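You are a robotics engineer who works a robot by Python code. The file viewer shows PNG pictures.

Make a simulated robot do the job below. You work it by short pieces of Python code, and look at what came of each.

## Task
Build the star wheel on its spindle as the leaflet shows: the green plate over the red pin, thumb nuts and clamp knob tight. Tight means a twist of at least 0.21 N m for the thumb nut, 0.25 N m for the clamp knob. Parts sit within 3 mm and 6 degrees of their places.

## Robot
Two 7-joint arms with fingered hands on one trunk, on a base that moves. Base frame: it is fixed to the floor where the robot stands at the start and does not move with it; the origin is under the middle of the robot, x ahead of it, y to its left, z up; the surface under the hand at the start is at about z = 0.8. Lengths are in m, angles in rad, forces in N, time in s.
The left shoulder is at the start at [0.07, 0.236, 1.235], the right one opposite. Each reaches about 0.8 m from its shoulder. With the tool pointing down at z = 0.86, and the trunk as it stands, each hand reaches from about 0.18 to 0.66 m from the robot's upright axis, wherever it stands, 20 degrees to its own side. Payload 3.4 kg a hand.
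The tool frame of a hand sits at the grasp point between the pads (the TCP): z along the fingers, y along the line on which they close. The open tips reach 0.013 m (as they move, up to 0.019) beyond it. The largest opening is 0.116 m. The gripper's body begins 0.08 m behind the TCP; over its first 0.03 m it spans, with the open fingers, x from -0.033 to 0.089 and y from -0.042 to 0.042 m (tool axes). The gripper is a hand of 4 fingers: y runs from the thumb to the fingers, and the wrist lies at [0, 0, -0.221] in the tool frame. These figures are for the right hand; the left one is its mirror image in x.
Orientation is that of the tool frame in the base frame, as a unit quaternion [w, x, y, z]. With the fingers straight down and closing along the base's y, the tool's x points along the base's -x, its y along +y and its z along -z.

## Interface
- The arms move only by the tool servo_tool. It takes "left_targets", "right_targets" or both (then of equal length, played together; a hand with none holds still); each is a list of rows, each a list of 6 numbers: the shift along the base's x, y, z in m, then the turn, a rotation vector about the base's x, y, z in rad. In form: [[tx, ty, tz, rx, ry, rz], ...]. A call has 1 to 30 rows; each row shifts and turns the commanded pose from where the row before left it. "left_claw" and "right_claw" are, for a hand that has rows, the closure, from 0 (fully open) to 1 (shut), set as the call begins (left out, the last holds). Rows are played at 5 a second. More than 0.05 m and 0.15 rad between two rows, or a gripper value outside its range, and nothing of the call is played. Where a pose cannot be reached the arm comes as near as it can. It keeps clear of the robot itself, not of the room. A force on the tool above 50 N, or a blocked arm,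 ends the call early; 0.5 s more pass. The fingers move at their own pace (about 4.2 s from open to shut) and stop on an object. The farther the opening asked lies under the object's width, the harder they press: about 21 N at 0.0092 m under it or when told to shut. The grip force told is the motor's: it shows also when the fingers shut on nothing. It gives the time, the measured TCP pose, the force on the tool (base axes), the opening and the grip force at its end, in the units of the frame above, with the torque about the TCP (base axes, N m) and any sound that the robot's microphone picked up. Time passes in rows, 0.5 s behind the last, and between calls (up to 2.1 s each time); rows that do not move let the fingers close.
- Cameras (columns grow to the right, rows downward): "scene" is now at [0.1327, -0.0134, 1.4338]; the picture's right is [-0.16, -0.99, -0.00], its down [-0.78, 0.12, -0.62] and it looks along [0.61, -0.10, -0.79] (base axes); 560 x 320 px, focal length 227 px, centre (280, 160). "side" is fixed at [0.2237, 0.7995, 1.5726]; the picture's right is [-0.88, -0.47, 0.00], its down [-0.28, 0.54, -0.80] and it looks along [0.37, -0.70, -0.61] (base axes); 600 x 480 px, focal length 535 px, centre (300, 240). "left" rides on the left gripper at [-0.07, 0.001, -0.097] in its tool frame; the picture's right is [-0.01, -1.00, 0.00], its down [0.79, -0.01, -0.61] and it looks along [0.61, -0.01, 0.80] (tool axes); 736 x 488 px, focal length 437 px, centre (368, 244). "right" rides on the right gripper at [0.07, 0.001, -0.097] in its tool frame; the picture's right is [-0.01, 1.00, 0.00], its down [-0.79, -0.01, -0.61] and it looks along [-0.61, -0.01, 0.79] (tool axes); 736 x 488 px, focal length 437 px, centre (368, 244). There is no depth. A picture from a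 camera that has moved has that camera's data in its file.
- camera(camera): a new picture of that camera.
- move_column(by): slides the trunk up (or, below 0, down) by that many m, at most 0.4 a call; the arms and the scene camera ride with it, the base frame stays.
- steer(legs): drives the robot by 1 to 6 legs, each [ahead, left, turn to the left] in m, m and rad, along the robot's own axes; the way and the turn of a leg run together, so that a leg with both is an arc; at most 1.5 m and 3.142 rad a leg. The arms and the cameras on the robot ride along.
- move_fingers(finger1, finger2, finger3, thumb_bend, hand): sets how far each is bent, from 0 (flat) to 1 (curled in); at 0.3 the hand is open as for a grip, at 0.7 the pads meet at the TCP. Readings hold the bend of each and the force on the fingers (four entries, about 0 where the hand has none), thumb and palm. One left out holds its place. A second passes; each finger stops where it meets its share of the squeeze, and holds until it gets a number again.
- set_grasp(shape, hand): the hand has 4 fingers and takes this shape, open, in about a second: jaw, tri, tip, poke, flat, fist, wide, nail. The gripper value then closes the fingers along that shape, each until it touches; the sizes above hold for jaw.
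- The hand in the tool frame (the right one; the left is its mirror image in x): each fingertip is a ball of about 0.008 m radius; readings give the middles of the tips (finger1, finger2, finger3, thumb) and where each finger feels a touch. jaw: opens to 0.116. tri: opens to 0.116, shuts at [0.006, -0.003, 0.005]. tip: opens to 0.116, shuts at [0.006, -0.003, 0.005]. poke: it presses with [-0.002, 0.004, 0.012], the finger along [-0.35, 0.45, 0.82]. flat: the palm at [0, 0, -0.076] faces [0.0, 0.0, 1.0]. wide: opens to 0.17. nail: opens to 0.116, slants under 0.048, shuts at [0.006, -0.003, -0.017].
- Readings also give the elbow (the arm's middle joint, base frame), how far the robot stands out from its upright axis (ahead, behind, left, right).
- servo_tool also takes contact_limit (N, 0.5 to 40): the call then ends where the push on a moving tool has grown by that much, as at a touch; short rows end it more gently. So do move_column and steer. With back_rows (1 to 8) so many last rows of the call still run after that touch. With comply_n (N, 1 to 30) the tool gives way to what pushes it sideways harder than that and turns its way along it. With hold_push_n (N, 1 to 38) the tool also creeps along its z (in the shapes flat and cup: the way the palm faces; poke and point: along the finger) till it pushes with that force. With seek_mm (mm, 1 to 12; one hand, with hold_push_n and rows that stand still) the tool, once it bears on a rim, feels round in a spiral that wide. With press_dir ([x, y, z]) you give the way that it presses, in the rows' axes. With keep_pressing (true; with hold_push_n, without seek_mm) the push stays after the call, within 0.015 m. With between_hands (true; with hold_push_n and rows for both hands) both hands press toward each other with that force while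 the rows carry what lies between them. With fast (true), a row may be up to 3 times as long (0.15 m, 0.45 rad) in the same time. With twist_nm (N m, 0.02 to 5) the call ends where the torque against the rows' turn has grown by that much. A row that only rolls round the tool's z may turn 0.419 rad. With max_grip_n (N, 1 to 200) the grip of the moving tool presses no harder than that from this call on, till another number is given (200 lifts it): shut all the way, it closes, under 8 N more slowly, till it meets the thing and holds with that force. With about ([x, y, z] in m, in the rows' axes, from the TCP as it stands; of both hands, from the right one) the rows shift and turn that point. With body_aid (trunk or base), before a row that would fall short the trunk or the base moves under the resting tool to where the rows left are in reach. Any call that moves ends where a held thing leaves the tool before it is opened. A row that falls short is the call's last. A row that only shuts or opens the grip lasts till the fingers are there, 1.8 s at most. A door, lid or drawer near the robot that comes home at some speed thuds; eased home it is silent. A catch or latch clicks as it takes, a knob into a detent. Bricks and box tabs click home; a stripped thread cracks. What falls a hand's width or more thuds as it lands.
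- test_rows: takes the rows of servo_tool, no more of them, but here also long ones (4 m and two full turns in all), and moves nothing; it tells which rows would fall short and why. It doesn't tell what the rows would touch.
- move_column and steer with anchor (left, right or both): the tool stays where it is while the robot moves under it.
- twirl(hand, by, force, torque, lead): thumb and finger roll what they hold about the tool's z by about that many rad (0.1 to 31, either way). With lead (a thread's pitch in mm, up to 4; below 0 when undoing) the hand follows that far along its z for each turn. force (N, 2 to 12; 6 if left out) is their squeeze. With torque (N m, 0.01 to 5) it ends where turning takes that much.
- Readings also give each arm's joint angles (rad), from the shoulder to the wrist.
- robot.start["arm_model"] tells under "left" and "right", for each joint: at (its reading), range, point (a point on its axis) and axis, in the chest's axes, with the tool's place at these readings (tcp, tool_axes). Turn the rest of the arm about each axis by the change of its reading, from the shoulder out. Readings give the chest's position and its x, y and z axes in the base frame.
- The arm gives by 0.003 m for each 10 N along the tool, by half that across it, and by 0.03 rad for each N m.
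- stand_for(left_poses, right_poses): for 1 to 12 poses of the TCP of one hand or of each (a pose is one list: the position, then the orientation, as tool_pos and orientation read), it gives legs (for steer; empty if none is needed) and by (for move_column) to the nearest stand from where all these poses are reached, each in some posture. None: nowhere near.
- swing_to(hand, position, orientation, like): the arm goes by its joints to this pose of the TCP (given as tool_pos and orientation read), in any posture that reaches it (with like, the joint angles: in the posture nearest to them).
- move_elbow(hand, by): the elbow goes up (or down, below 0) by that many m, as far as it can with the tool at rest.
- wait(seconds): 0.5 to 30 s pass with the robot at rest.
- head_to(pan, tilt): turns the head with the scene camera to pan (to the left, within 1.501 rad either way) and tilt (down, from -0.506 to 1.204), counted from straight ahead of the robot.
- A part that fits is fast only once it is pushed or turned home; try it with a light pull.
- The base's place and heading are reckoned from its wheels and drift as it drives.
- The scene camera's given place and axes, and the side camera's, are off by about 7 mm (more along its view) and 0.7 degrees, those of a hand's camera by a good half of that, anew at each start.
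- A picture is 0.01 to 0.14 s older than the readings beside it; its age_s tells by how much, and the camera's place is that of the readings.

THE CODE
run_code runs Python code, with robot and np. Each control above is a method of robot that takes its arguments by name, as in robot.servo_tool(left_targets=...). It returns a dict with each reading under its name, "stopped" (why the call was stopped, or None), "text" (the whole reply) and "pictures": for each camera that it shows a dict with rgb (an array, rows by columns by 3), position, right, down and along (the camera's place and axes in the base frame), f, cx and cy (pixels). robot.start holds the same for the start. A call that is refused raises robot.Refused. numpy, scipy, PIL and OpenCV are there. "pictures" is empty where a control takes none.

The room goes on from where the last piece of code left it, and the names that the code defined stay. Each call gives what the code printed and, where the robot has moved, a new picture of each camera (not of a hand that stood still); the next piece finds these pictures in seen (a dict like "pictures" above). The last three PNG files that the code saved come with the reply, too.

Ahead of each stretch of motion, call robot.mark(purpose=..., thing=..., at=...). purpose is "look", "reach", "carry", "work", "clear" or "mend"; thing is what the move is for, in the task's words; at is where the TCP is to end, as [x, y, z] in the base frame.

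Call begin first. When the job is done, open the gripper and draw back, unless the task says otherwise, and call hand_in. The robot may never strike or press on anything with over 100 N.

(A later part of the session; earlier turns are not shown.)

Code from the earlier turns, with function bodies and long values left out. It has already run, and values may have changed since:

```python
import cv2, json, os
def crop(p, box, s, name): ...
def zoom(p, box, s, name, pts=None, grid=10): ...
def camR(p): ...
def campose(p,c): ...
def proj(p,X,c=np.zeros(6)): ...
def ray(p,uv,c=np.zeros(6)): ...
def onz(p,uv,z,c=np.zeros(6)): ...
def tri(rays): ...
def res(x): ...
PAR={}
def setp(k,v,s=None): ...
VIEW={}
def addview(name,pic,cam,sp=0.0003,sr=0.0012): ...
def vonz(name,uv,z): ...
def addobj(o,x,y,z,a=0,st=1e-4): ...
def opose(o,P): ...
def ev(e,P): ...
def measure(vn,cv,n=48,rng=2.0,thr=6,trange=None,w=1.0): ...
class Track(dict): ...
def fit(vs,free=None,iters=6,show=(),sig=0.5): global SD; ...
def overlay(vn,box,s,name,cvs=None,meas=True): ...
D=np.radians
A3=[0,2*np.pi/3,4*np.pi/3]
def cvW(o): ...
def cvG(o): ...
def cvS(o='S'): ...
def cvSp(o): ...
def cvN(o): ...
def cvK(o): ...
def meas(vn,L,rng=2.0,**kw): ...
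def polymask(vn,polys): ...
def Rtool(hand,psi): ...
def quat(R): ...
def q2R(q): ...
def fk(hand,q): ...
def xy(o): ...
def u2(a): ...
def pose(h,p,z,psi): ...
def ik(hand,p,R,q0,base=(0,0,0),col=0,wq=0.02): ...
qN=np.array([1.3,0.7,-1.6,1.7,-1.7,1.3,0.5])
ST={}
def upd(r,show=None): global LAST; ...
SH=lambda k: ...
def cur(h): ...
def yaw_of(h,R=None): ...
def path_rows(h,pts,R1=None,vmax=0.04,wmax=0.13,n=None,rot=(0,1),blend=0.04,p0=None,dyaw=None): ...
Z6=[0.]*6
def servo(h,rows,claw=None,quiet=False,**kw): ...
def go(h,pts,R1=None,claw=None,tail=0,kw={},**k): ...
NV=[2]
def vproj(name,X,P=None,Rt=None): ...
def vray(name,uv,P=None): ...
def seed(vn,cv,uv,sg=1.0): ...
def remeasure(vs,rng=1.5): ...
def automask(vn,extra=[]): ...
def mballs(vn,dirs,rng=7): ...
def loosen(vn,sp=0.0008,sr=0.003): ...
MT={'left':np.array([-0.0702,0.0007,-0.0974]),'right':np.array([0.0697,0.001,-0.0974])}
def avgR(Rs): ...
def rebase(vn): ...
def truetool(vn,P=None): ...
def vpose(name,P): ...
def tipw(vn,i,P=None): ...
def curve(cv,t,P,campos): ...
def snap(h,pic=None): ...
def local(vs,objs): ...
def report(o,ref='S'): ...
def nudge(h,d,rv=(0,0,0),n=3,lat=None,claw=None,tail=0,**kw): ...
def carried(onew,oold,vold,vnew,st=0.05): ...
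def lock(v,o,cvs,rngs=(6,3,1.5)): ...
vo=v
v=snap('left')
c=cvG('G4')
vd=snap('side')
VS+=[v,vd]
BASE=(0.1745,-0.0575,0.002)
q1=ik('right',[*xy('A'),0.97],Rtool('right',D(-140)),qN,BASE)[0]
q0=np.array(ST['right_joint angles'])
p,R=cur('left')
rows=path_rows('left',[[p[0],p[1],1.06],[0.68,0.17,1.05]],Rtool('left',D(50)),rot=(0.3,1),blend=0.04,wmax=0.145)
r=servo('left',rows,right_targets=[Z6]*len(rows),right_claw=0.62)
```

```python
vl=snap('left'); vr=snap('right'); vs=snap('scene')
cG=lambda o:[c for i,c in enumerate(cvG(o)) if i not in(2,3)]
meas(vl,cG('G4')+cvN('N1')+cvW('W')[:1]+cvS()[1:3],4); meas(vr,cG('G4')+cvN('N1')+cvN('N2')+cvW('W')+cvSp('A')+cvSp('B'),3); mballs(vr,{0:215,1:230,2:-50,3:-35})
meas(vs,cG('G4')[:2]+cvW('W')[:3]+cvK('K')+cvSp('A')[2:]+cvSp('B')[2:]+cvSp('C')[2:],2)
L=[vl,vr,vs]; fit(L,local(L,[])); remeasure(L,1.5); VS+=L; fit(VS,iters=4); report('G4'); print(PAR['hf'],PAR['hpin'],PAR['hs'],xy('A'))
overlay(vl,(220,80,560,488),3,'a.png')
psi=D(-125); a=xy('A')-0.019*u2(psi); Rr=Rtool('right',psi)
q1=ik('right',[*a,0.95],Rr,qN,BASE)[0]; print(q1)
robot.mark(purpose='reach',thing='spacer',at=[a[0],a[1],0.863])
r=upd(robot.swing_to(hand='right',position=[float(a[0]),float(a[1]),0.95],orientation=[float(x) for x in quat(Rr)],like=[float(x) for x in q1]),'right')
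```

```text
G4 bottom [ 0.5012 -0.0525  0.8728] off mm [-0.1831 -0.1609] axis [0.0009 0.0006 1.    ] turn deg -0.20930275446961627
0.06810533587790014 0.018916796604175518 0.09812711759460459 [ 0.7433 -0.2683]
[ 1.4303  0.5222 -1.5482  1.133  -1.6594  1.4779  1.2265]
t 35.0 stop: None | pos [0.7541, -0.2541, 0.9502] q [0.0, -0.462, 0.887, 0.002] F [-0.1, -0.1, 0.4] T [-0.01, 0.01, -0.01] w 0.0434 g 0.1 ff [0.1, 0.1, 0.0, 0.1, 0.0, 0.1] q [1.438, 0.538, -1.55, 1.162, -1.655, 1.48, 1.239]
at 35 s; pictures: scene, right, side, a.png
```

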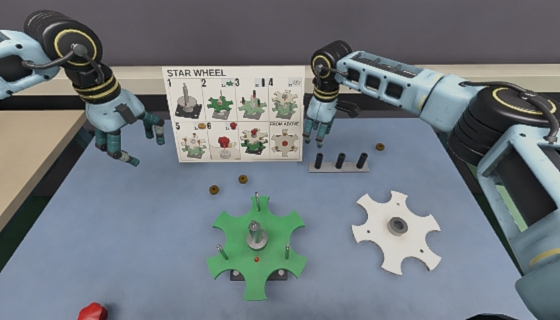

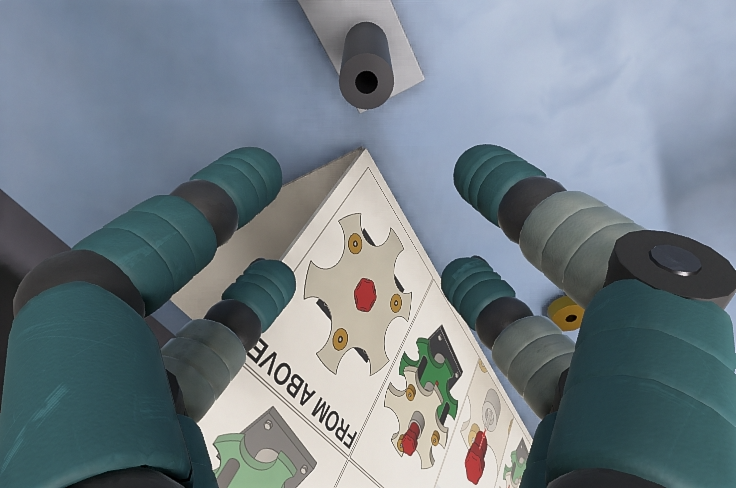

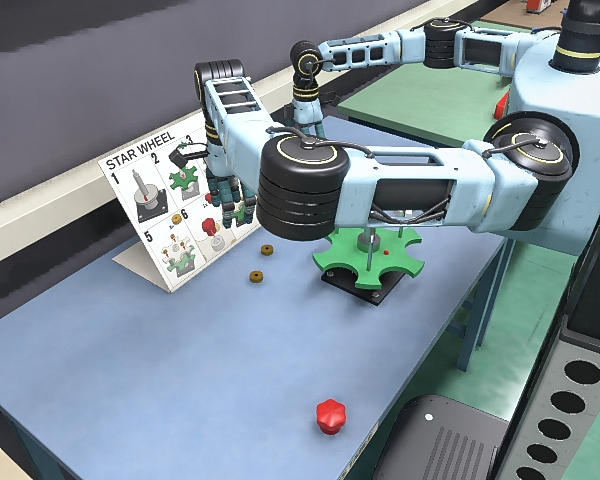

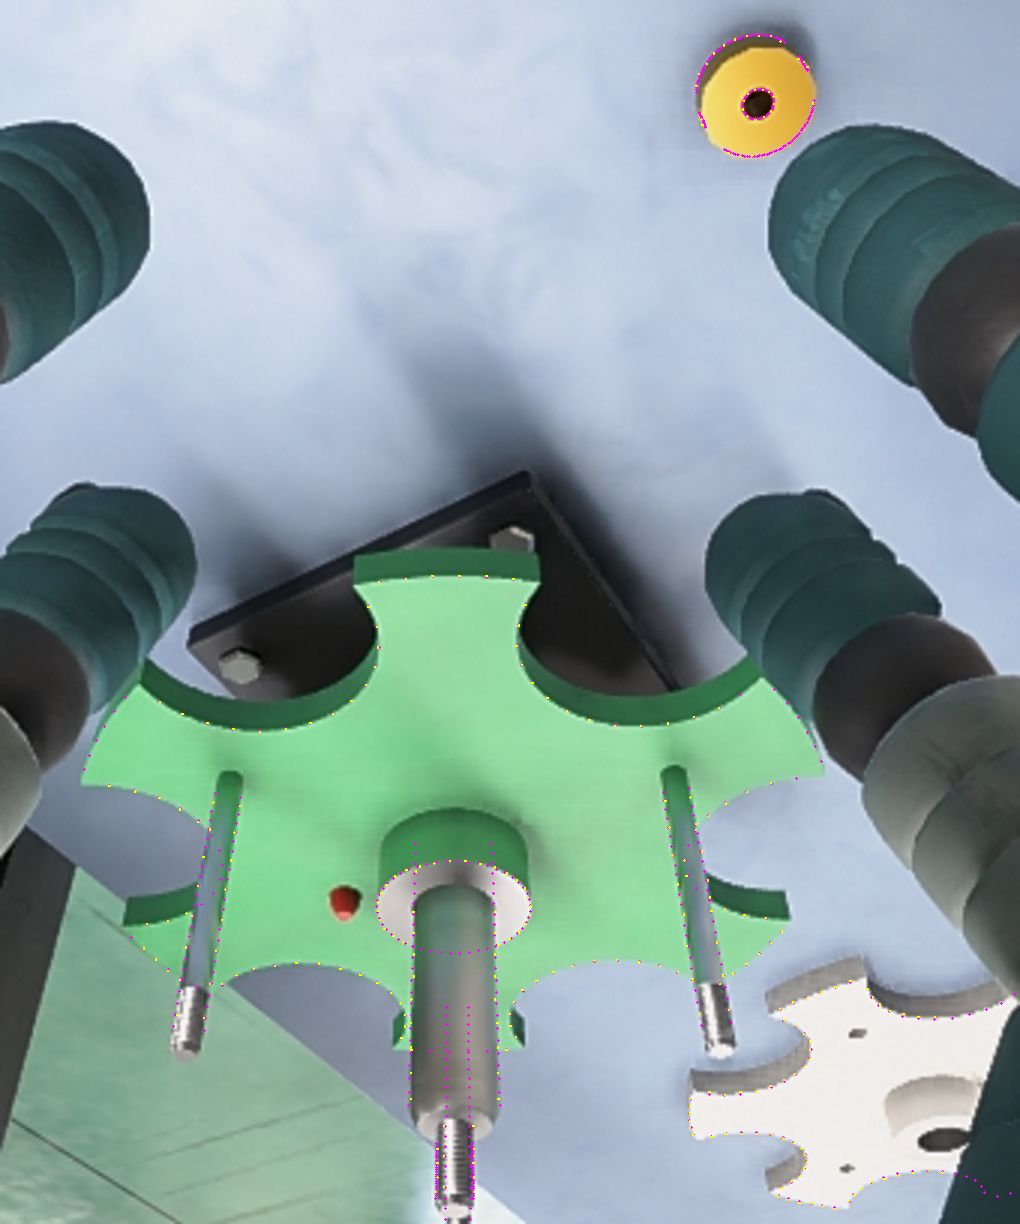

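```python
v=snap('right'); seed(v,('pt','A',0,0,'rk+sh'),(366.7,82.3),0.7); fit([v],local([v],[])); meas(v,cvSp('A')+cvN('N2'),3); VIEW[v]['pts']={}
VS.append(v); fit(VS,iters=3); remeasure([v],2); fit(VS,iters=3)
p,R=truetool(v); print(p,VIEW[v]['tool'][0],xy('A'),PAR['tz']+PAR['rk']+PAR['sh'],PAR['so'],PAR['si'],[round(PAR[f'right{i}'],4) for i in range(6)])
print([[round(PAR[f'{vr}_t{i}{a}'],4) for a in 'xyz'] for i in range(4)])
overlay(v,(310,0,430,130),8,'a.png')
def goto(h,vn,pts,R1,claw=None,kw={},**k):
    """like go, but from the pose that the picture gave"""
    p,R=truetool(vn); Rc=R1@R.T@cur(h)[1]; return go(h,pts,Rc,claw,kw=kw,p0=p,**k)
a=xy('A')-0.019*u2(psi); ztop=PAR['tz']+PAR['rk']+PAR['sh']
r=goto('right',v,[[*a,0.90],[*a,ztop-0.007]],Rr,claw=0.70,vmax=0.022)
```

```text
[ 0.7548 -0.2529  0.9498] [ 0.7549 -0.2537  0.9504] [ 0.7435 -0.2684] 0.8687668196375541 0.010729186489196027 0.004380124146398647 [np.float64(0.0003), np.float64(-0.0047), np.float64(-0.0002), np.float64(0.0019), np.float64(-0.0023), np.float64(0.0042)]
[[np.float64(0.0189), np.float64(0.0302), np.float64(0.0052)], [np.float64(-0.0186), np.float64(0.0302), np.float64(0.0055)], [np.float64(-0.0188), np.float64(-0.0301), np.float64(0.0057)], [np.float64(0.019), np.float64(-0.0292), np.float64(0.0052)]]
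t 36.6 stop: None | pos [0.7542, -0.2508, 0.8629] q [0.001, -0.462, 0.887, -0.001] F [0.1, -0.4, 0.8] T [0.02, 0.01, 0.0] w 0.0355 g 0.1 ff [0.0, 0.1, 0.0, 0.1, 0.0, 0.0] q [1.295, 0.464, -1.592, 1.026, -1.712, 1.316, 1.194]
  >> ["right joints allow a turn about the tool's z of: [1.745, -4.189]"]
at 37 s; pictures: scene, right, side, a.png
```

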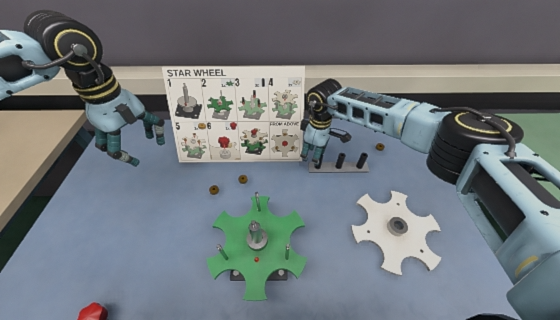

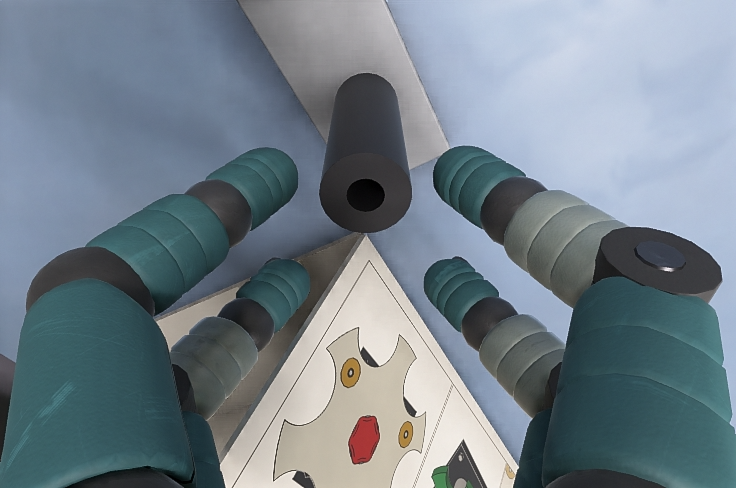

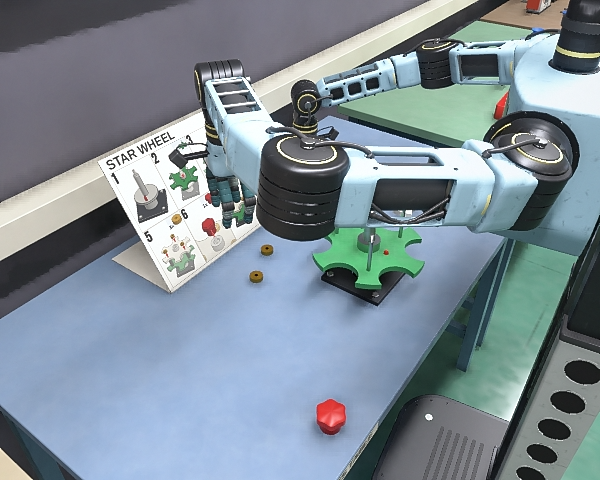

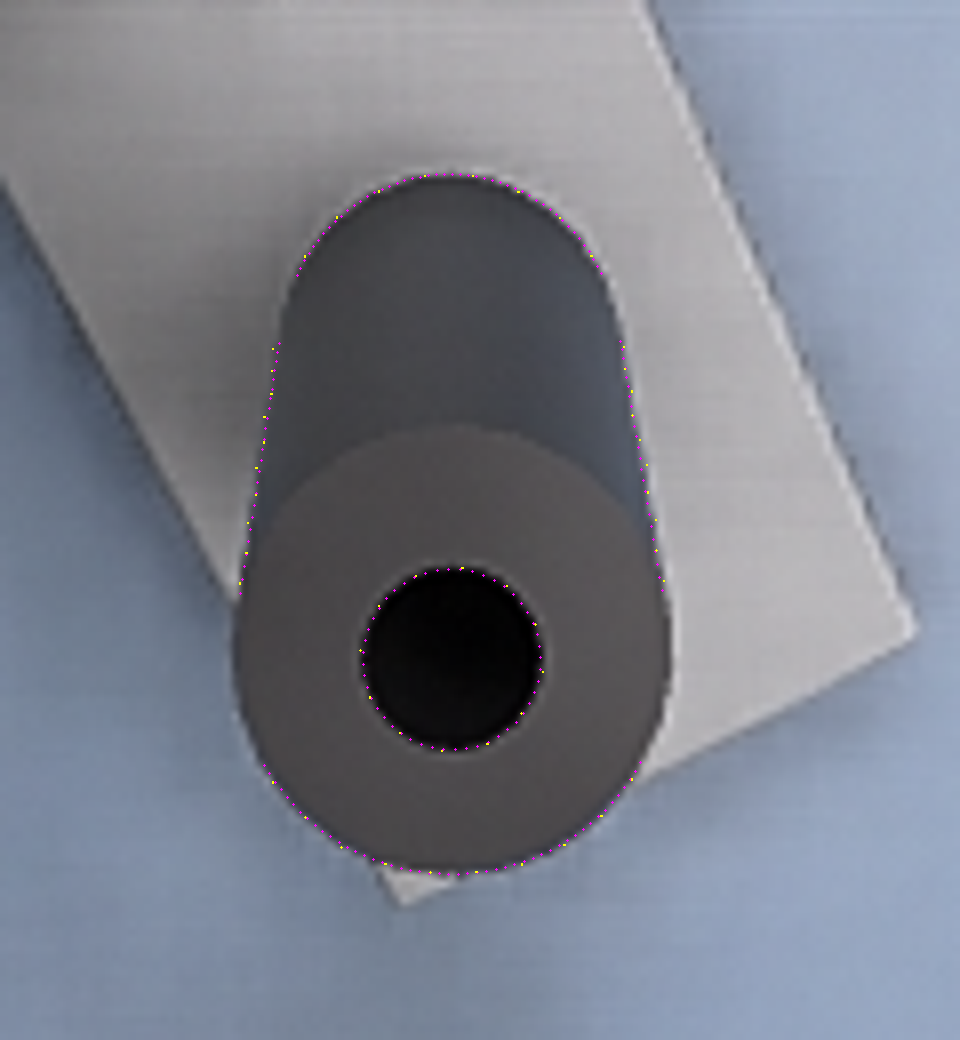

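```python
def intool(vn,X):
    p,R=truetool(vn); return R.T@(np.array(X)-p)
def lockview(v,cvs,rngs=(8,4,2)):
    for g_ in rngs: meas(v,cvs,g_); fit([v],local([v],[]),iters=4)
v=snap('right'); lockview(v,cvSp('A')); mballs(v,{0:215,1:230,2:-50,3:-35}); VS.append(v); fit(VS,iters=3)
top=np.r_[xy('A'),PAR['tz']+PAR['rk']+PAR['sh']]; e=intool(v,top); print(e,PAR['so'],PAR['si'],PAR['sh'],top)
print([[round(float(PAR[f'{v}_t{i}{a}']),4) for a in 'xyz'] for i in range(4)])
d=truetool(v)[1]@np.array([e[0]-0.019,e[1],0]); print(d)
vA=v
if np.linalg.norm(d)<0.004:
    r=servo('right',[[d[0],d[1],0,0,0,0]]+[Z6]*5,1.0,max_grip_n=10); print(ST['right_fingertips'],ST.get('right_touch'))
```

```text
[ 0.0203  0.0001 -0.007 ] 0.0107589944959572 0.004435397816200472 0.05952515958146082 [ 0.7434 -0.2682  0.8691]
[[0.0191, 0.0249, 0.004], [-0.0185, 0.0251, 0.0046], [-0.0179, -0.0254, 0.0046], [0.0195, -0.0248, 0.0034]]
[-0.0008 -0.001   0.    ]
t 38.3 stop: None | pos [0.7527, -0.2536, 0.8617] q [0.001, -0.462, 0.887, 0.0] F [0.3, 0.2, -0.8] T [0.05, -0.01, 0.04] w 0.0117 g 9.8 ff [4.9, 0.0, 0.0, 0.0, 5.2, 0.0] q [1.293, 0.471, -1.593, 1.033, -1.714, 1.312, 1.196]
  >> ['left_mean force: [0.14, -0.13, 0.06]', 'right_mean force: [0.15, -0.1, 0.03]', "right joints allow a turn about the tool's z of: [1.745, -4.189]"]
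[[0.0187, 0.0152, 0.0055], [-0.0193, 0.0044, 0.0045], [-0.0185, -0.0071, 0.0038], [0.0197, -0.0169, 0.0041]] [[0.0183, 0.0091, 0.0047], None, None, [0.0188, -0.0105, 0.0037]]
at 38 s; pictures: scene, right, side
```

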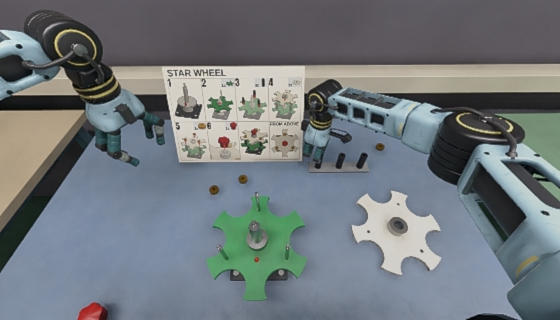

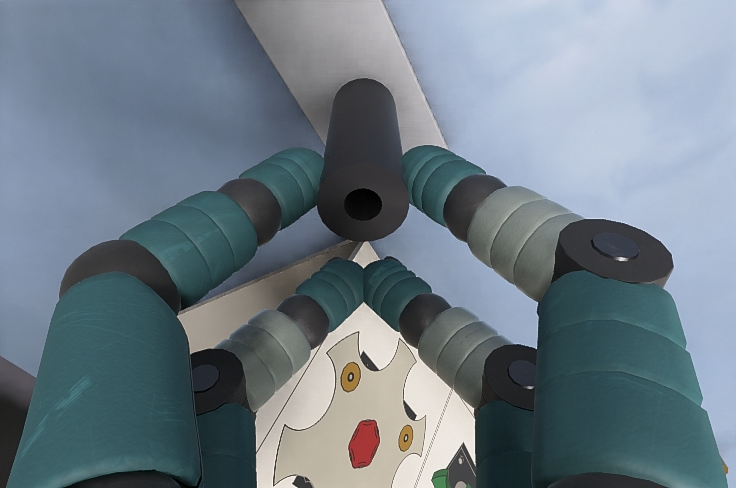

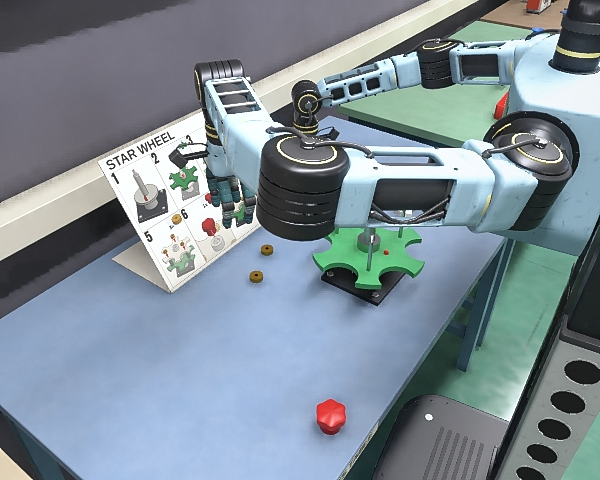

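```python
def stud(i,o='G4',z='hs'): return curve(('pt',o,'rs',A3[i],z),[0],PAR,None)[0]
st=stud(1); b=st[:2]-0.019*u2(psi); p,R=cur('right'); print(st)
rows=path_rows('right',[[p[0],p[1],0.98],[0.64,-0.14,1.068],[*b,1.068],[*b,st[2]+0.058]],Rr,vmax=0.035,blend=[0.05,0.06,0.03])
print(len(rows),robot.test_rows(right_targets=rows)['text'])
robot.mark(purpose='carry',thing='spacer',at=[b[0],b[1],0.936])
r=servo('right',rows)
```

```text
[0.4722 0.0198 0.9711]
21 every row is in reach
right fingertips at the last pose, as now bent (base frame): [[0.46, 0.028, 1.024], [0.49, 0.054, 1.025], [0.5, 0.047, 1.025], [0.486, 0.01, 1.025]]
t 43.7 stop: None | pos [0.4825, 0.0349, 1.0299] q [0.0, -0.462, 0.887, 0.0] F [0.2, 0.5, -0.4] T [0.01, 0.0, 0.02] w 0.0116 g 10.4 ff [9.2, 0.0, 0.1, 0.1, 9.3, 0.0] q [1.581, 0.01, -1.532, 1.796, -1.555, 1.607, 2.398]
  >> ["right joints allow a turn about the tool's z of: [0.524, -5.236]"]
at 44 s; pictures: scene, right, side
```

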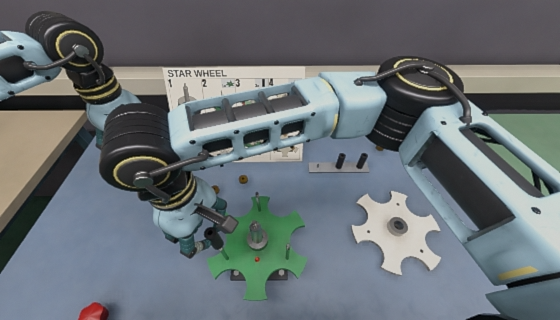

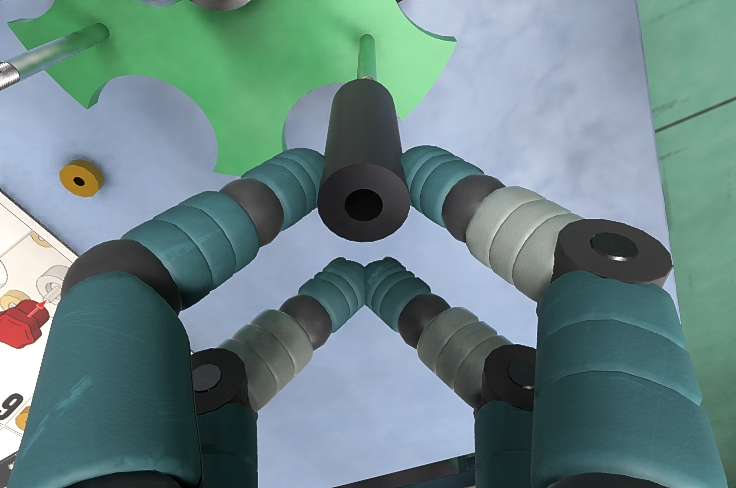

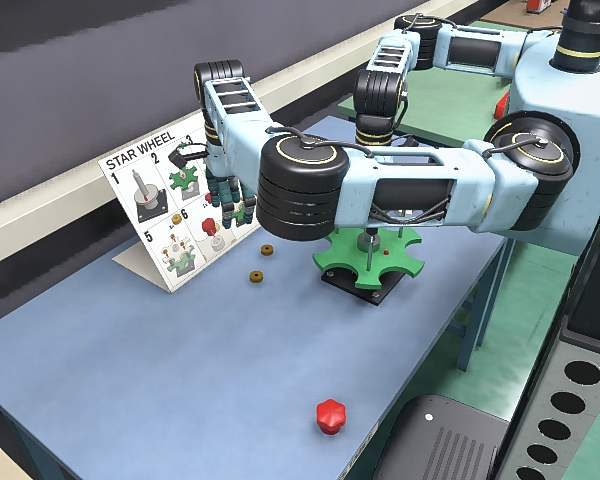

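```python
def cvHeld(o): return [(('circ',o,0,0,'sh','so'),32),(('circ',o,0,0,'sh','si'),20),(('sil',o,0,0,0.002,'sh-0.003','so'),32),(('front',o,0,0,0,'so'),14)]
def maskcyl(vn,o,z0,z1,r_):
    V=VIEW[vn]; t=np.linspace(0,1,24); Q=np.vstack([vproj(vn,curve(('circ',o,0,0,z,r_),t,PAR,None)) for z in(z0,z1)])
    m=np.zeros(V['img'].shape[:2],np.uint8); cv2.fillConvexPoly(m,cv2.convexHull(Q.astype(np.int32)),1); V['mask']=(m>0) if V['mask'] is None else V['mask']|(m>0)
def campic(c):
    r=robot.camera(camera=c); ST.update({k:x for k,x in r.items() if k not in('pictures','text')}); return r['pictures'][c]
def spacer_check(o,i,useleft=True):
    v=snap('right'); p,R=truetool(v); b=p+R@np.array([0.0185,-0.0005,0.0525]); addobj(o,*b,st=0.05)
    lock(v,o,cvHeld(o),(6,3,1.5)); maskcyl(v,o,0,0.06,0.012); lockview(v,cG('G4')+cvN('N1')+cvN('N2'),(6,3,1.5)); L=[v]
    fit(L,local(L,[o])); R_,T=opose(o,PAR); print('right only',(T-stud(i))*1000,R_[:,2])
    if useleft:
        vl=snap('left',campic('left')); L.append(vl); lockview(vl,cG('G4')+cvN('N1'),(4,1.5))
        meas(vl,[(('sil',o,0,0,0.002,0.03,'so'),20),(('front',o,0,0,0,'so'),14)],3); fit(L,local(L,[o])); R_,T=opose(o,PAR); print('both',(T-stud(i))*1000,R_[:,2])
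        c=vproj(vl,stud(i))[0].astype(int); overlay(vl,(c[0]-50,c[1]-50,c[0]+50,c[1]+60),8,'b.png')
    overlay(v,(0,0,500,260),3,'a.png'); VS.extend(L); print(truetool(v)[0],VIEW[v]['tool'][0])
    return v,T-stud(i),R_[:,2]
v,off,ax=spacer_check('A1',1)
fit(VS,iters=3); R_,T=opose('A1',PAR); print((T-stud(1))*1000,R_[:,2],PAR['sh'],PAR['so'])
```

```text
right only [ 1.0609 -0.5434  8.2605] [-0.0044  0.011   0.9999]
both [ 1.1491 -0.26    7.1817] [-0.001   0.0162  0.9999]
[0.4834 0.0357 1.0297] [0.4836 0.0359 1.0298]
[ 1.2684 -0.1058  6.8585] [-0.0003  0.0173  0.9998] 0.059519411206970775 0.010794948725304388
at 44 s; pictures: b.png, a.png
```

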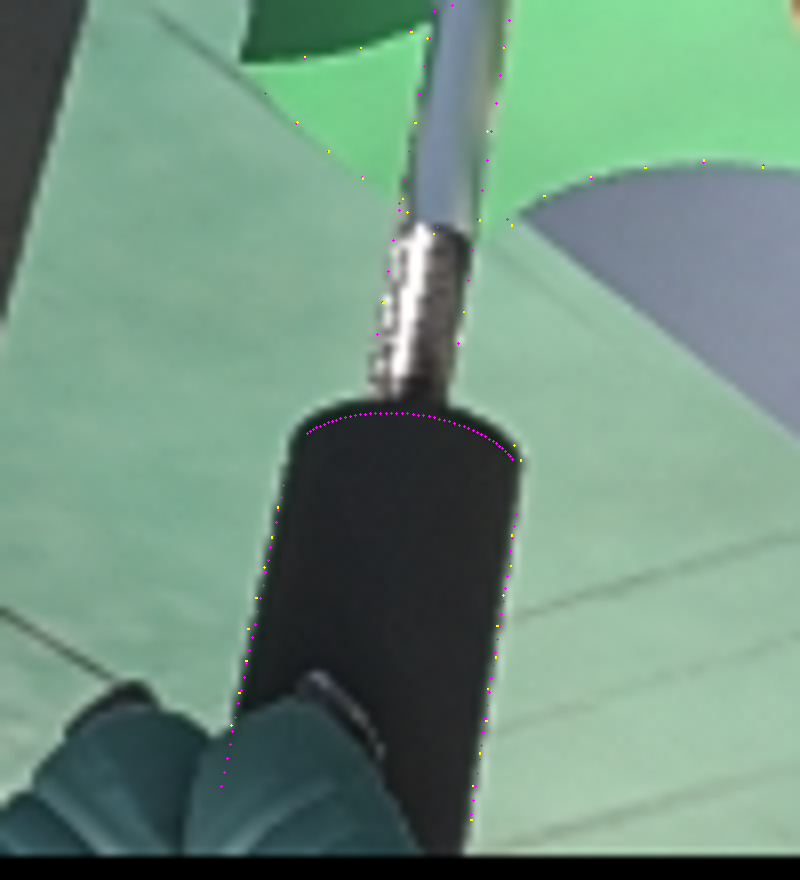

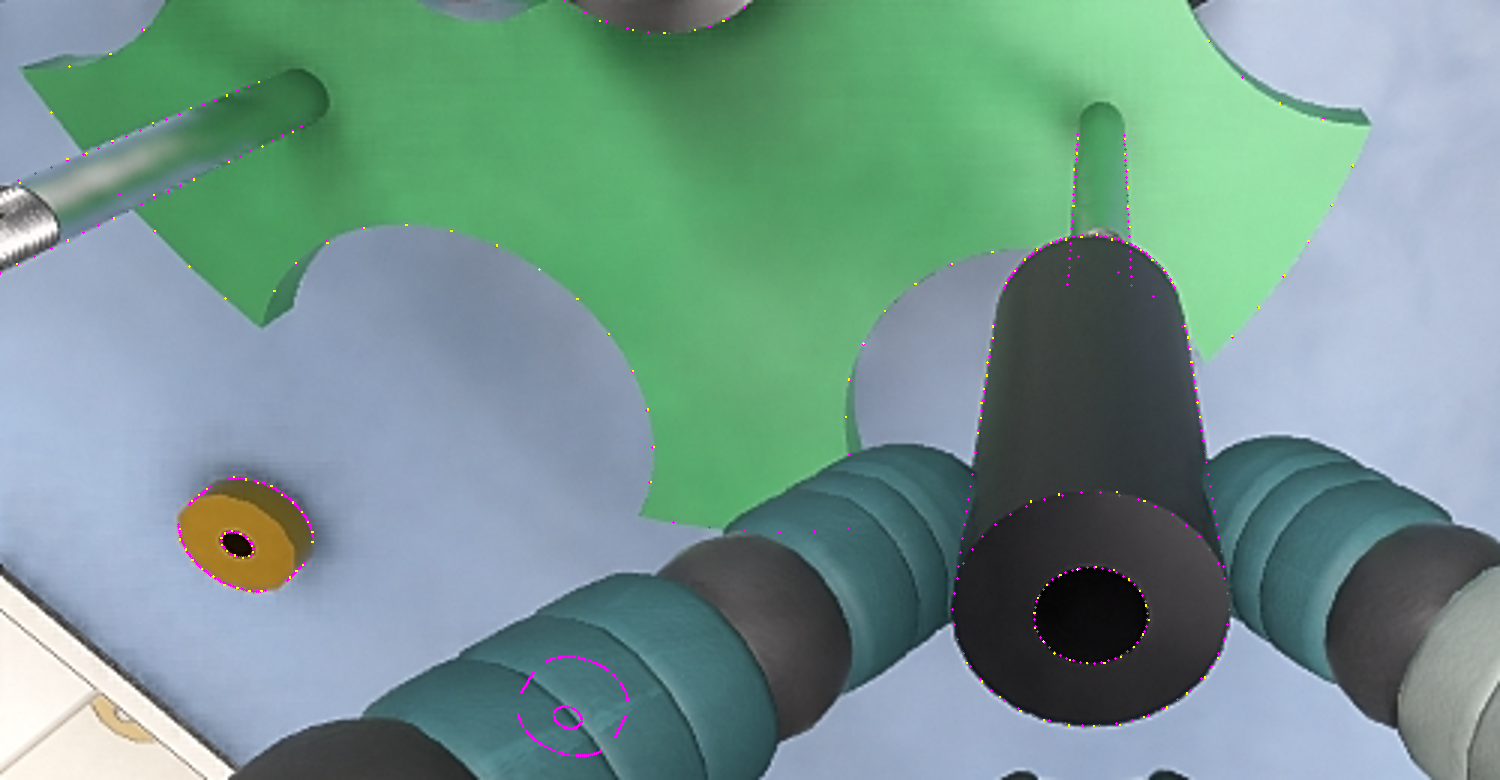

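```python
vl=VS[-1]; measure(vl,('front','A1',0,0,0,'so'),24,4); fit(VS,iters=4); remeasure([vl,v],2); fit(VS,iters=4)
R_,T=opose('A1',PAR); off=T-stud(1); ax=R_[:,2]; print(off*1000,ax,PAR['sh'],PAR['so'],PAR['hs'],intool(v,T))
def slide_on(h,v,o,target,depth,limit=3,step=0.005):
    R_,T=opose(o,PAR); ax=R_[:,2]; rv=np.cross(ax,[0,0,1]); p=truetool(v)[0]
    d=target-(T+np.cross(rv,T-p)); gap=-d[2]
    rows=[[d[0],d[1],-(gap-0.003),*rv],[0,0,-0.003,0,0,0],[0,0,-0.003,0,0,0]]
    n=int(np.ceil((depth-0.003)/step)); rows+=[[0,0,-(depth-0.003)/n,0,0,0]]*n
    return servo(h,rows,contact_limit=limit)
r=slide_on('right',v,'A1',stud(1),PAR['hs']-PAR['th']-0.0005)
```

```text
[3.4173 1.9117 7.2516] [-0.003   0.0127  0.9999] 0.05954105467764156 0.01075831027677061 0.09793223957182215 [ 0.0158 -0.0015  0.0515]
t 45.0 stop: stopped in row 4 (right hand): the force on the tool changed by as much as was asked; the commanded pose now lies on the row's line, as far along as the tool got | pos [0.4814, 0.0325, 1.0236] q [0.002, -0.462, 0.887, 0.003] F [0.3, -0.3, 0.5] T [-0.02, 0.02, 0.0] w 0.0123 g 9.7 ff [10.1, 0.1, 0.0, 0.0, 10.5, 0.0] q [1.571, 0.026, -1.543, 1.822, -1.569, 1.593, 2.409]
  >> ["right joints allow a turn about the tool's z of: [0.524, -5.411]", "stopped in row 4 (right hand): the force on the tool changed by as much as was asked; the commanded pose now lies on the row's line, as far along as the tool got"]
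at 45 s; pictures: scene, right, side
```

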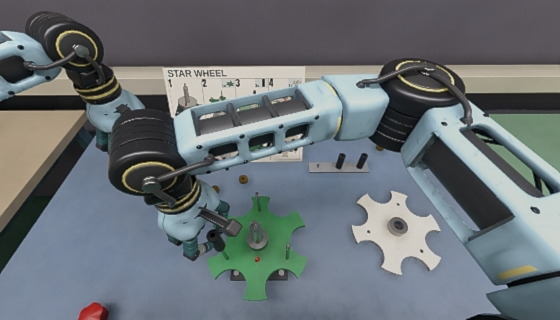

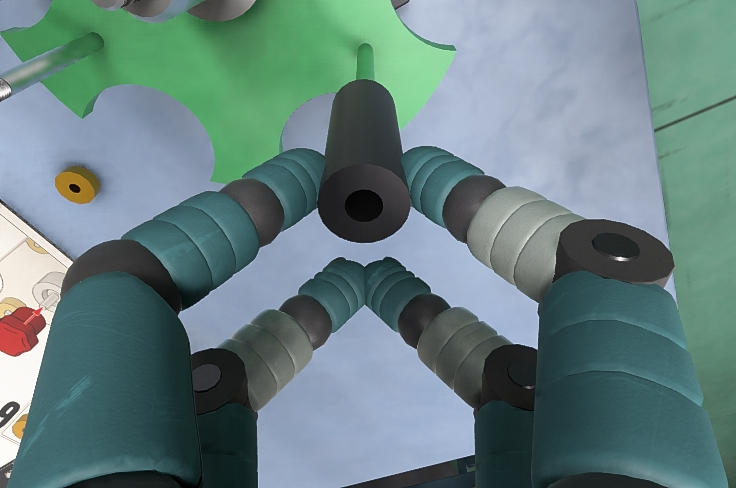

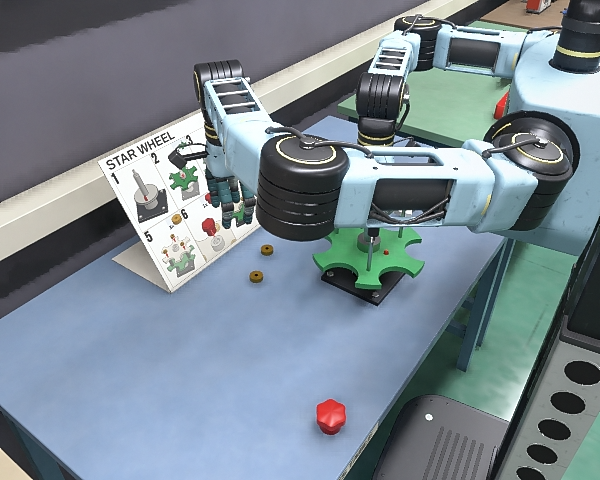

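```python
print([round(float(PAR[f'right{i}']),4) for i in range(6)],[round(float(PAR[f'left{i}']),4) for i in range(6)])
for x in VS[-7:]: print(x,[round(float(PAR[f'{x}_{i}'])*1000,2) for i in range(6)])
def resid(vn):
    Rt=vpose(vn,PAR)
    for cv,m in VIEW[vn]['meas'].items():
        if len(m['t']):
            e=((vproj(vn,curve(cv,m['t'],PAR,Rt[1]))-m['q'])*m['N']).sum(1); print('  ',cv[:2],cv[4:],len(e),'mean',round(e.mean(),2),'med abs',round(np.median(abs(e)),2))
resid(v); resid(vl)
vprev,vlprev=v,vl
v,off,ax=spacer_check('A2',1)
c=vproj(vlprev,stud(1))[0].astype(int); overlay(vlprev,(c[0]-50,c[1]-50,c[0]+50,c[1]+60),8,'c.png')
```

```text
[0.0003, -0.0044, -0.0002, 0.0027, -0.0016, 0.0043] [-0.0004, 0.001, 0.005, -0.0018, -0.0016, 0.0006]
left_v11 [-0.02, -0.01, 0.28, -1.73, -0.57, -0.53]
right_v12 [-0.48, -0.28, 0.35, -0.69, -0.06, -0.18]
scene_v13 [0.12, -0.21, 0.12, -0.5, -0.3, -0.3]
right_v14 [-0.22, 0.91, -0.33, 1.15, 0.2, -0.11]
right_v15 [-0.25, -0.38, -0.7, 0.02, 0.87, 0.0]
right_v16 [-0.09, -0.16, 0.02, -0.9, 1.02, 0.18]
left_v17 [0.03, 0.35, 0.14, -0.72, 0.02, -0.9]
   ('star', 'G4') () 38 mean 0.09 med abs 0.13
   ('circ', 'G4') ('th+hh', 'rh') 5 mean -0.02 med abs 0.16
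   ('sil', 'G4') ('th+0.005', 'hs-0.005', 'rst') 15 mean -0.12 med abs 0.26
   ('sil', 'G4') ('th+0.005', 'hs-0.005', 'rst') 11 mean -0.01 med abs 0.16
   ('back', 'N2') ('nh', 'nr') 10 mean -0.06 med abs 0.15
   ('circ', 'N2') ('nh', 'ni') 12 mean 0.01 med abs 0.09
   ('front', 'N2') (0, 'nr') 10 mean 0.12 med abs 0.17
   ('sil', 'N2') (0, 'nh', 'nr') 6 mean -0.04 med abs 0.13
   ('star', 'G4') () 96 mean -0.02 med abs 0.19
   ('circ', 'G4') ('th+hh', 'rh') 27 mean 0.02 med abs 0.12
   ('sil', 'G4') ('th+0.005', 'hs-0.005', 'rst') 16 mean 0.2 med abs 0.36
   ('sil', 'G4') ('th+0.005', 'hs-0.005', 'rst') 15 mean -0.01 med abs 0.21
   ('sil', 'G4') ('th+0.005', 'hs-0.005', 'rst') 6 mean 0.26 med abs 0.96
   ('back', 'N1') ('nh', 'nr') 4 mean -0.16 med abs 0.34
   ('circ', 'N1') ('nh', 'ni') 12 mean -0.08 med abs 0.11
   ('front', 'N1') (0, 'nr') 8 mean -0.09 med abs 0.11
   ('sil', 'N1') (0, 'nh', 'nr') 6 mean 0.06 med abs 0.35
   ('sil', 'A1') (0.002, 0.03, 'so') 19 mean -0.01 med abs 0.18
   ('front', 'A1') (0, 'so') 21 mean -0.0 med abs 0.14
right only [-1.3664 -2.8864  2.568 ] [-0.0055  0.0013  1.    ]
both [-1.1378 -2.4722  0.7812] [-0.001   0.0079  1.    ]
[0.481  0.0328 1.0237] [0.4812 0.0325 1.0236]
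at 45 s; pictures: b.png, a.png, c.png
```

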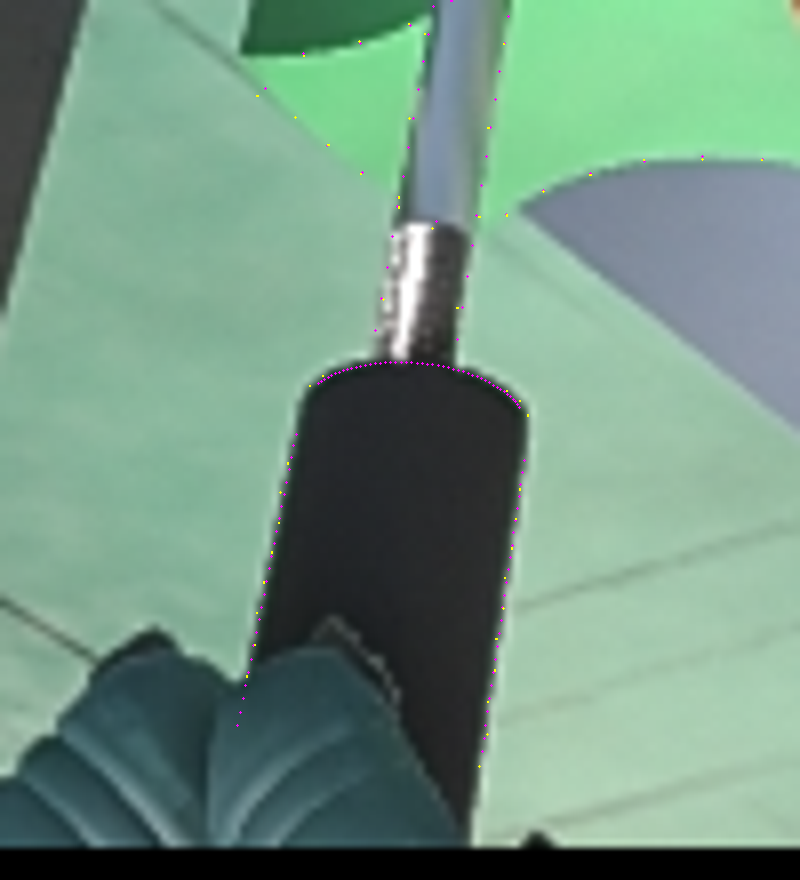

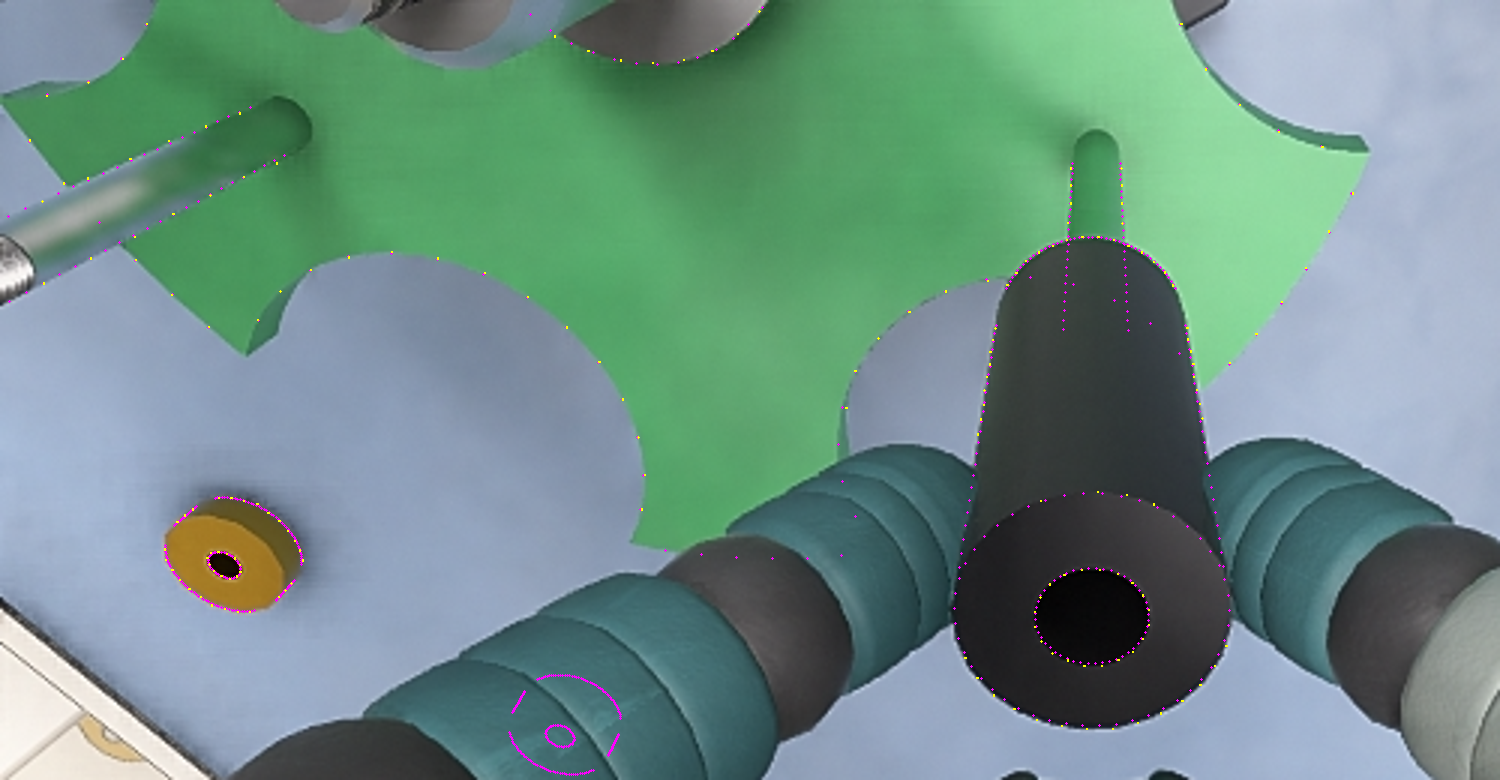

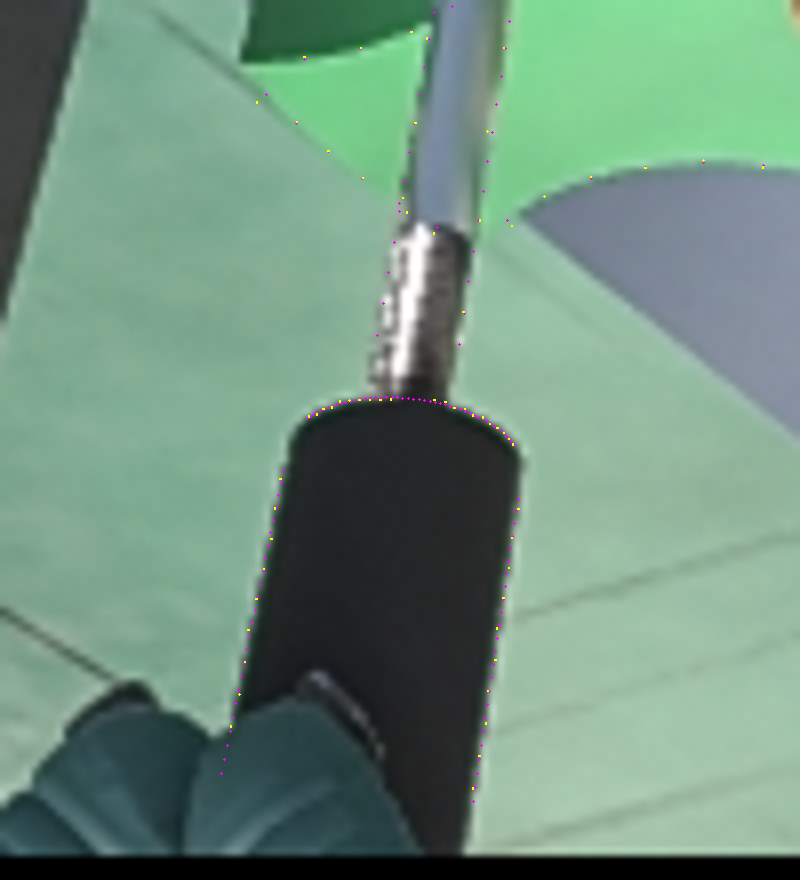

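```python
_measure0=measure
def measure(vn,cv,n=48,rng=2.0,**kw):
    _measure0(vn,cv,n,rng,**kw); VIEW[vn]['meas'][cv]['mask']=VIEW[vn]['mask']
def remeasure(vs,rng=1.5):
    for vn in vs:
        V=VIEW[vn]; keep=V['mask']
        for cv,m in list(V['meas'].items()):
            if cv[0]!='ball': V['mask']=m.get('mask',keep); measure(vn,cv,rng=rng,**m['kw'])
        V['mask']=keep
VS.remove(vlprev)
rows=[[0.0012,0.0026,0,0.005,0.002,0],[0,0,-0.002,0,0,0],[0,0,-0.003,0,0,0]]+[[0,0,-0.0828/17,0,0,0]]*17
r=servo('right',rows,contact_limit=3)
```

```text
t 46.2 stop: stopped in row 3 (right hand): the force on the tool changed by as much as was asked; the commanded pose now lies on the row's line, as far along as the tool got | pos [0.4815, 0.0348, 1.0226] q [0.0, -0.462, 0.887, 0.007] F [0.1, 0.2, 0.2] T [-0.01, -0.03, 0.0] w 0.0124 g 9.7 ff [10.2, 0.0, 0.0, 0.0, 10.2, 0.0] q [1.567, 0.026, -1.539, 1.812, -1.567, 1.587, 2.4]
  >> ["right joints allow a turn about the tool's z of: [0.524, -5.236]", "stopped in row 3 (right hand): the force on the tool changed by as much as was asked; the commanded pose now lies on the row's line, as far along as the tool got"]
at 46 s; pictures: scene, side
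```

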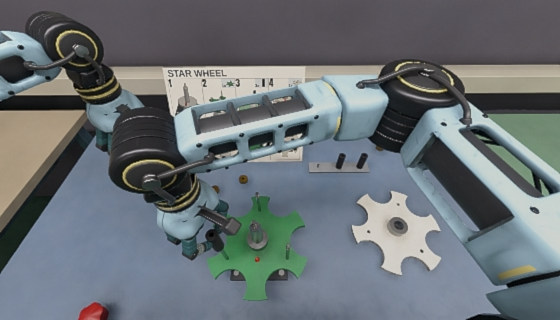

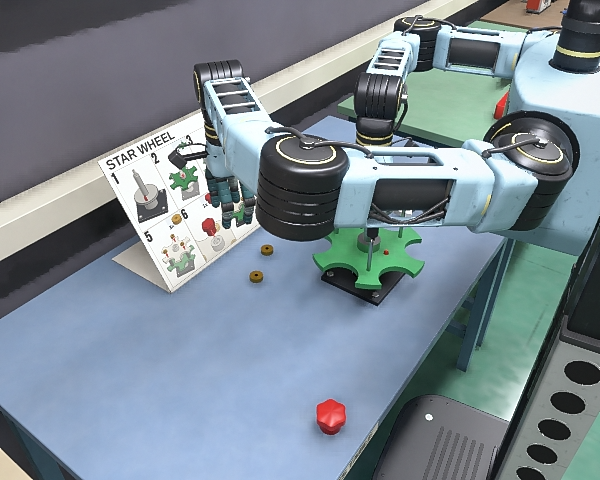

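```python
def snap(h,pic=None):
    if pic is None: pic=campic(h)
    vn=f'{h}_v{NV[0]}'; NV[0]+=1; addview(vn,pic,h)
    if h in MT:
        V=VIEW[vn]; V['tool']=cur(h); V['tips']=np.array(ST[h+'_fingertips']); rebase(vn); automask(vn)
    if h=='side':
        VIEW[vn]['frame']='f0'; loosen(vn,1e-5,1e-5)
    return vn
v,off,ax=spacer_check('A3',1); vl=VS[-1]
print(truetool(v)[1][:,2],intool(v,opose('A3',PAR)[1]))
remeasure([v,vl],2); fit(VS,iters=4)
for o in['A2','A3']:
    R_,T=opose(o,PAR); print(o,(T-stud(1))*1000,R_[:,2])
print(PAR['so'],PAR['sh'],PAR['si'],PAR['hs'],{k:round(SD[k]*1000,2) for k in SD if k.startswith('A3')},ST['clock']); resid(v)
```

```text
right only [-0.8627 -0.2646  2.2338] [ 0.0022 -0.005   1.    ]
both [-0.7544 -0.034   1.2762] [ 0.0052 -0.0004  1.    ]
[0.4821 0.0351 1.0233] [0.4815 0.0354 1.0232]
[-0.0089  0.0115 -0.9999] [ 0.0189 -0.0007  0.0509]
A2 [-1.0807 -2.35    0.7363] [-0.0008  0.009   1.    ]
A3 [-0.4875  0.2784  0.2123] [0.008  0.0035 1.    ]
0.010825355752556809 0.059559534447936414 0.004443942978574904 0.09785337805439939 {'A3.a': np.float64(46.16), 'A3.rx': np.float64(2.4), 'A3.ry': np.float64(2.07), 'A3.x': np.float64(0.21), 'A3.y': np.float64(0.21), 'A3.z': np.float64(0.33)} 46.2
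   ('circ', 'A3') ('sh', 'so') 17 mean -0.47 med abs 0.48
   ('circ', 'A3') ('sh', 'si') 20 mean -0.2 med abs 0.2
   ('sil', 'A3') (0.002, 'sh-0.003', 'so') 17 mean 0.03 med abs 0.28
   ('front', 'A3') (0, 'so') 14 mean 0.01 med abs 0.17
   ('star', 'G4') () 37 mean 0.05 med abs 0.16
   ('circ', 'G4') ('th+hh', 'rh') 7 mean 0.14 med abs 0.17
   ('sil', 'G4') ('th+0.005', 'hs-0.005', 'rst') 13 mean 0.06 med abs 0.25
   ('sil', 'G4') ('th+0.005', 'hs-0.005', 'rst') 9 mean -0.03 med abs 0.19
   ('back', 'N2') ('nh', 'nr') 10 mean -0.09 med abs 0.12
   ('circ', 'N2') ('nh', 'ni') 12 mean -0.06 med abs 0.17
   ('front', 'N2') (0, 'nr') 10 mean -0.2 med abs 0.27
   ('sil', 'N2') (0, 'nh', 'nr') 6 mean 0.03 med abs 0.17
at 46 s; pictures: b.png, a.png
```

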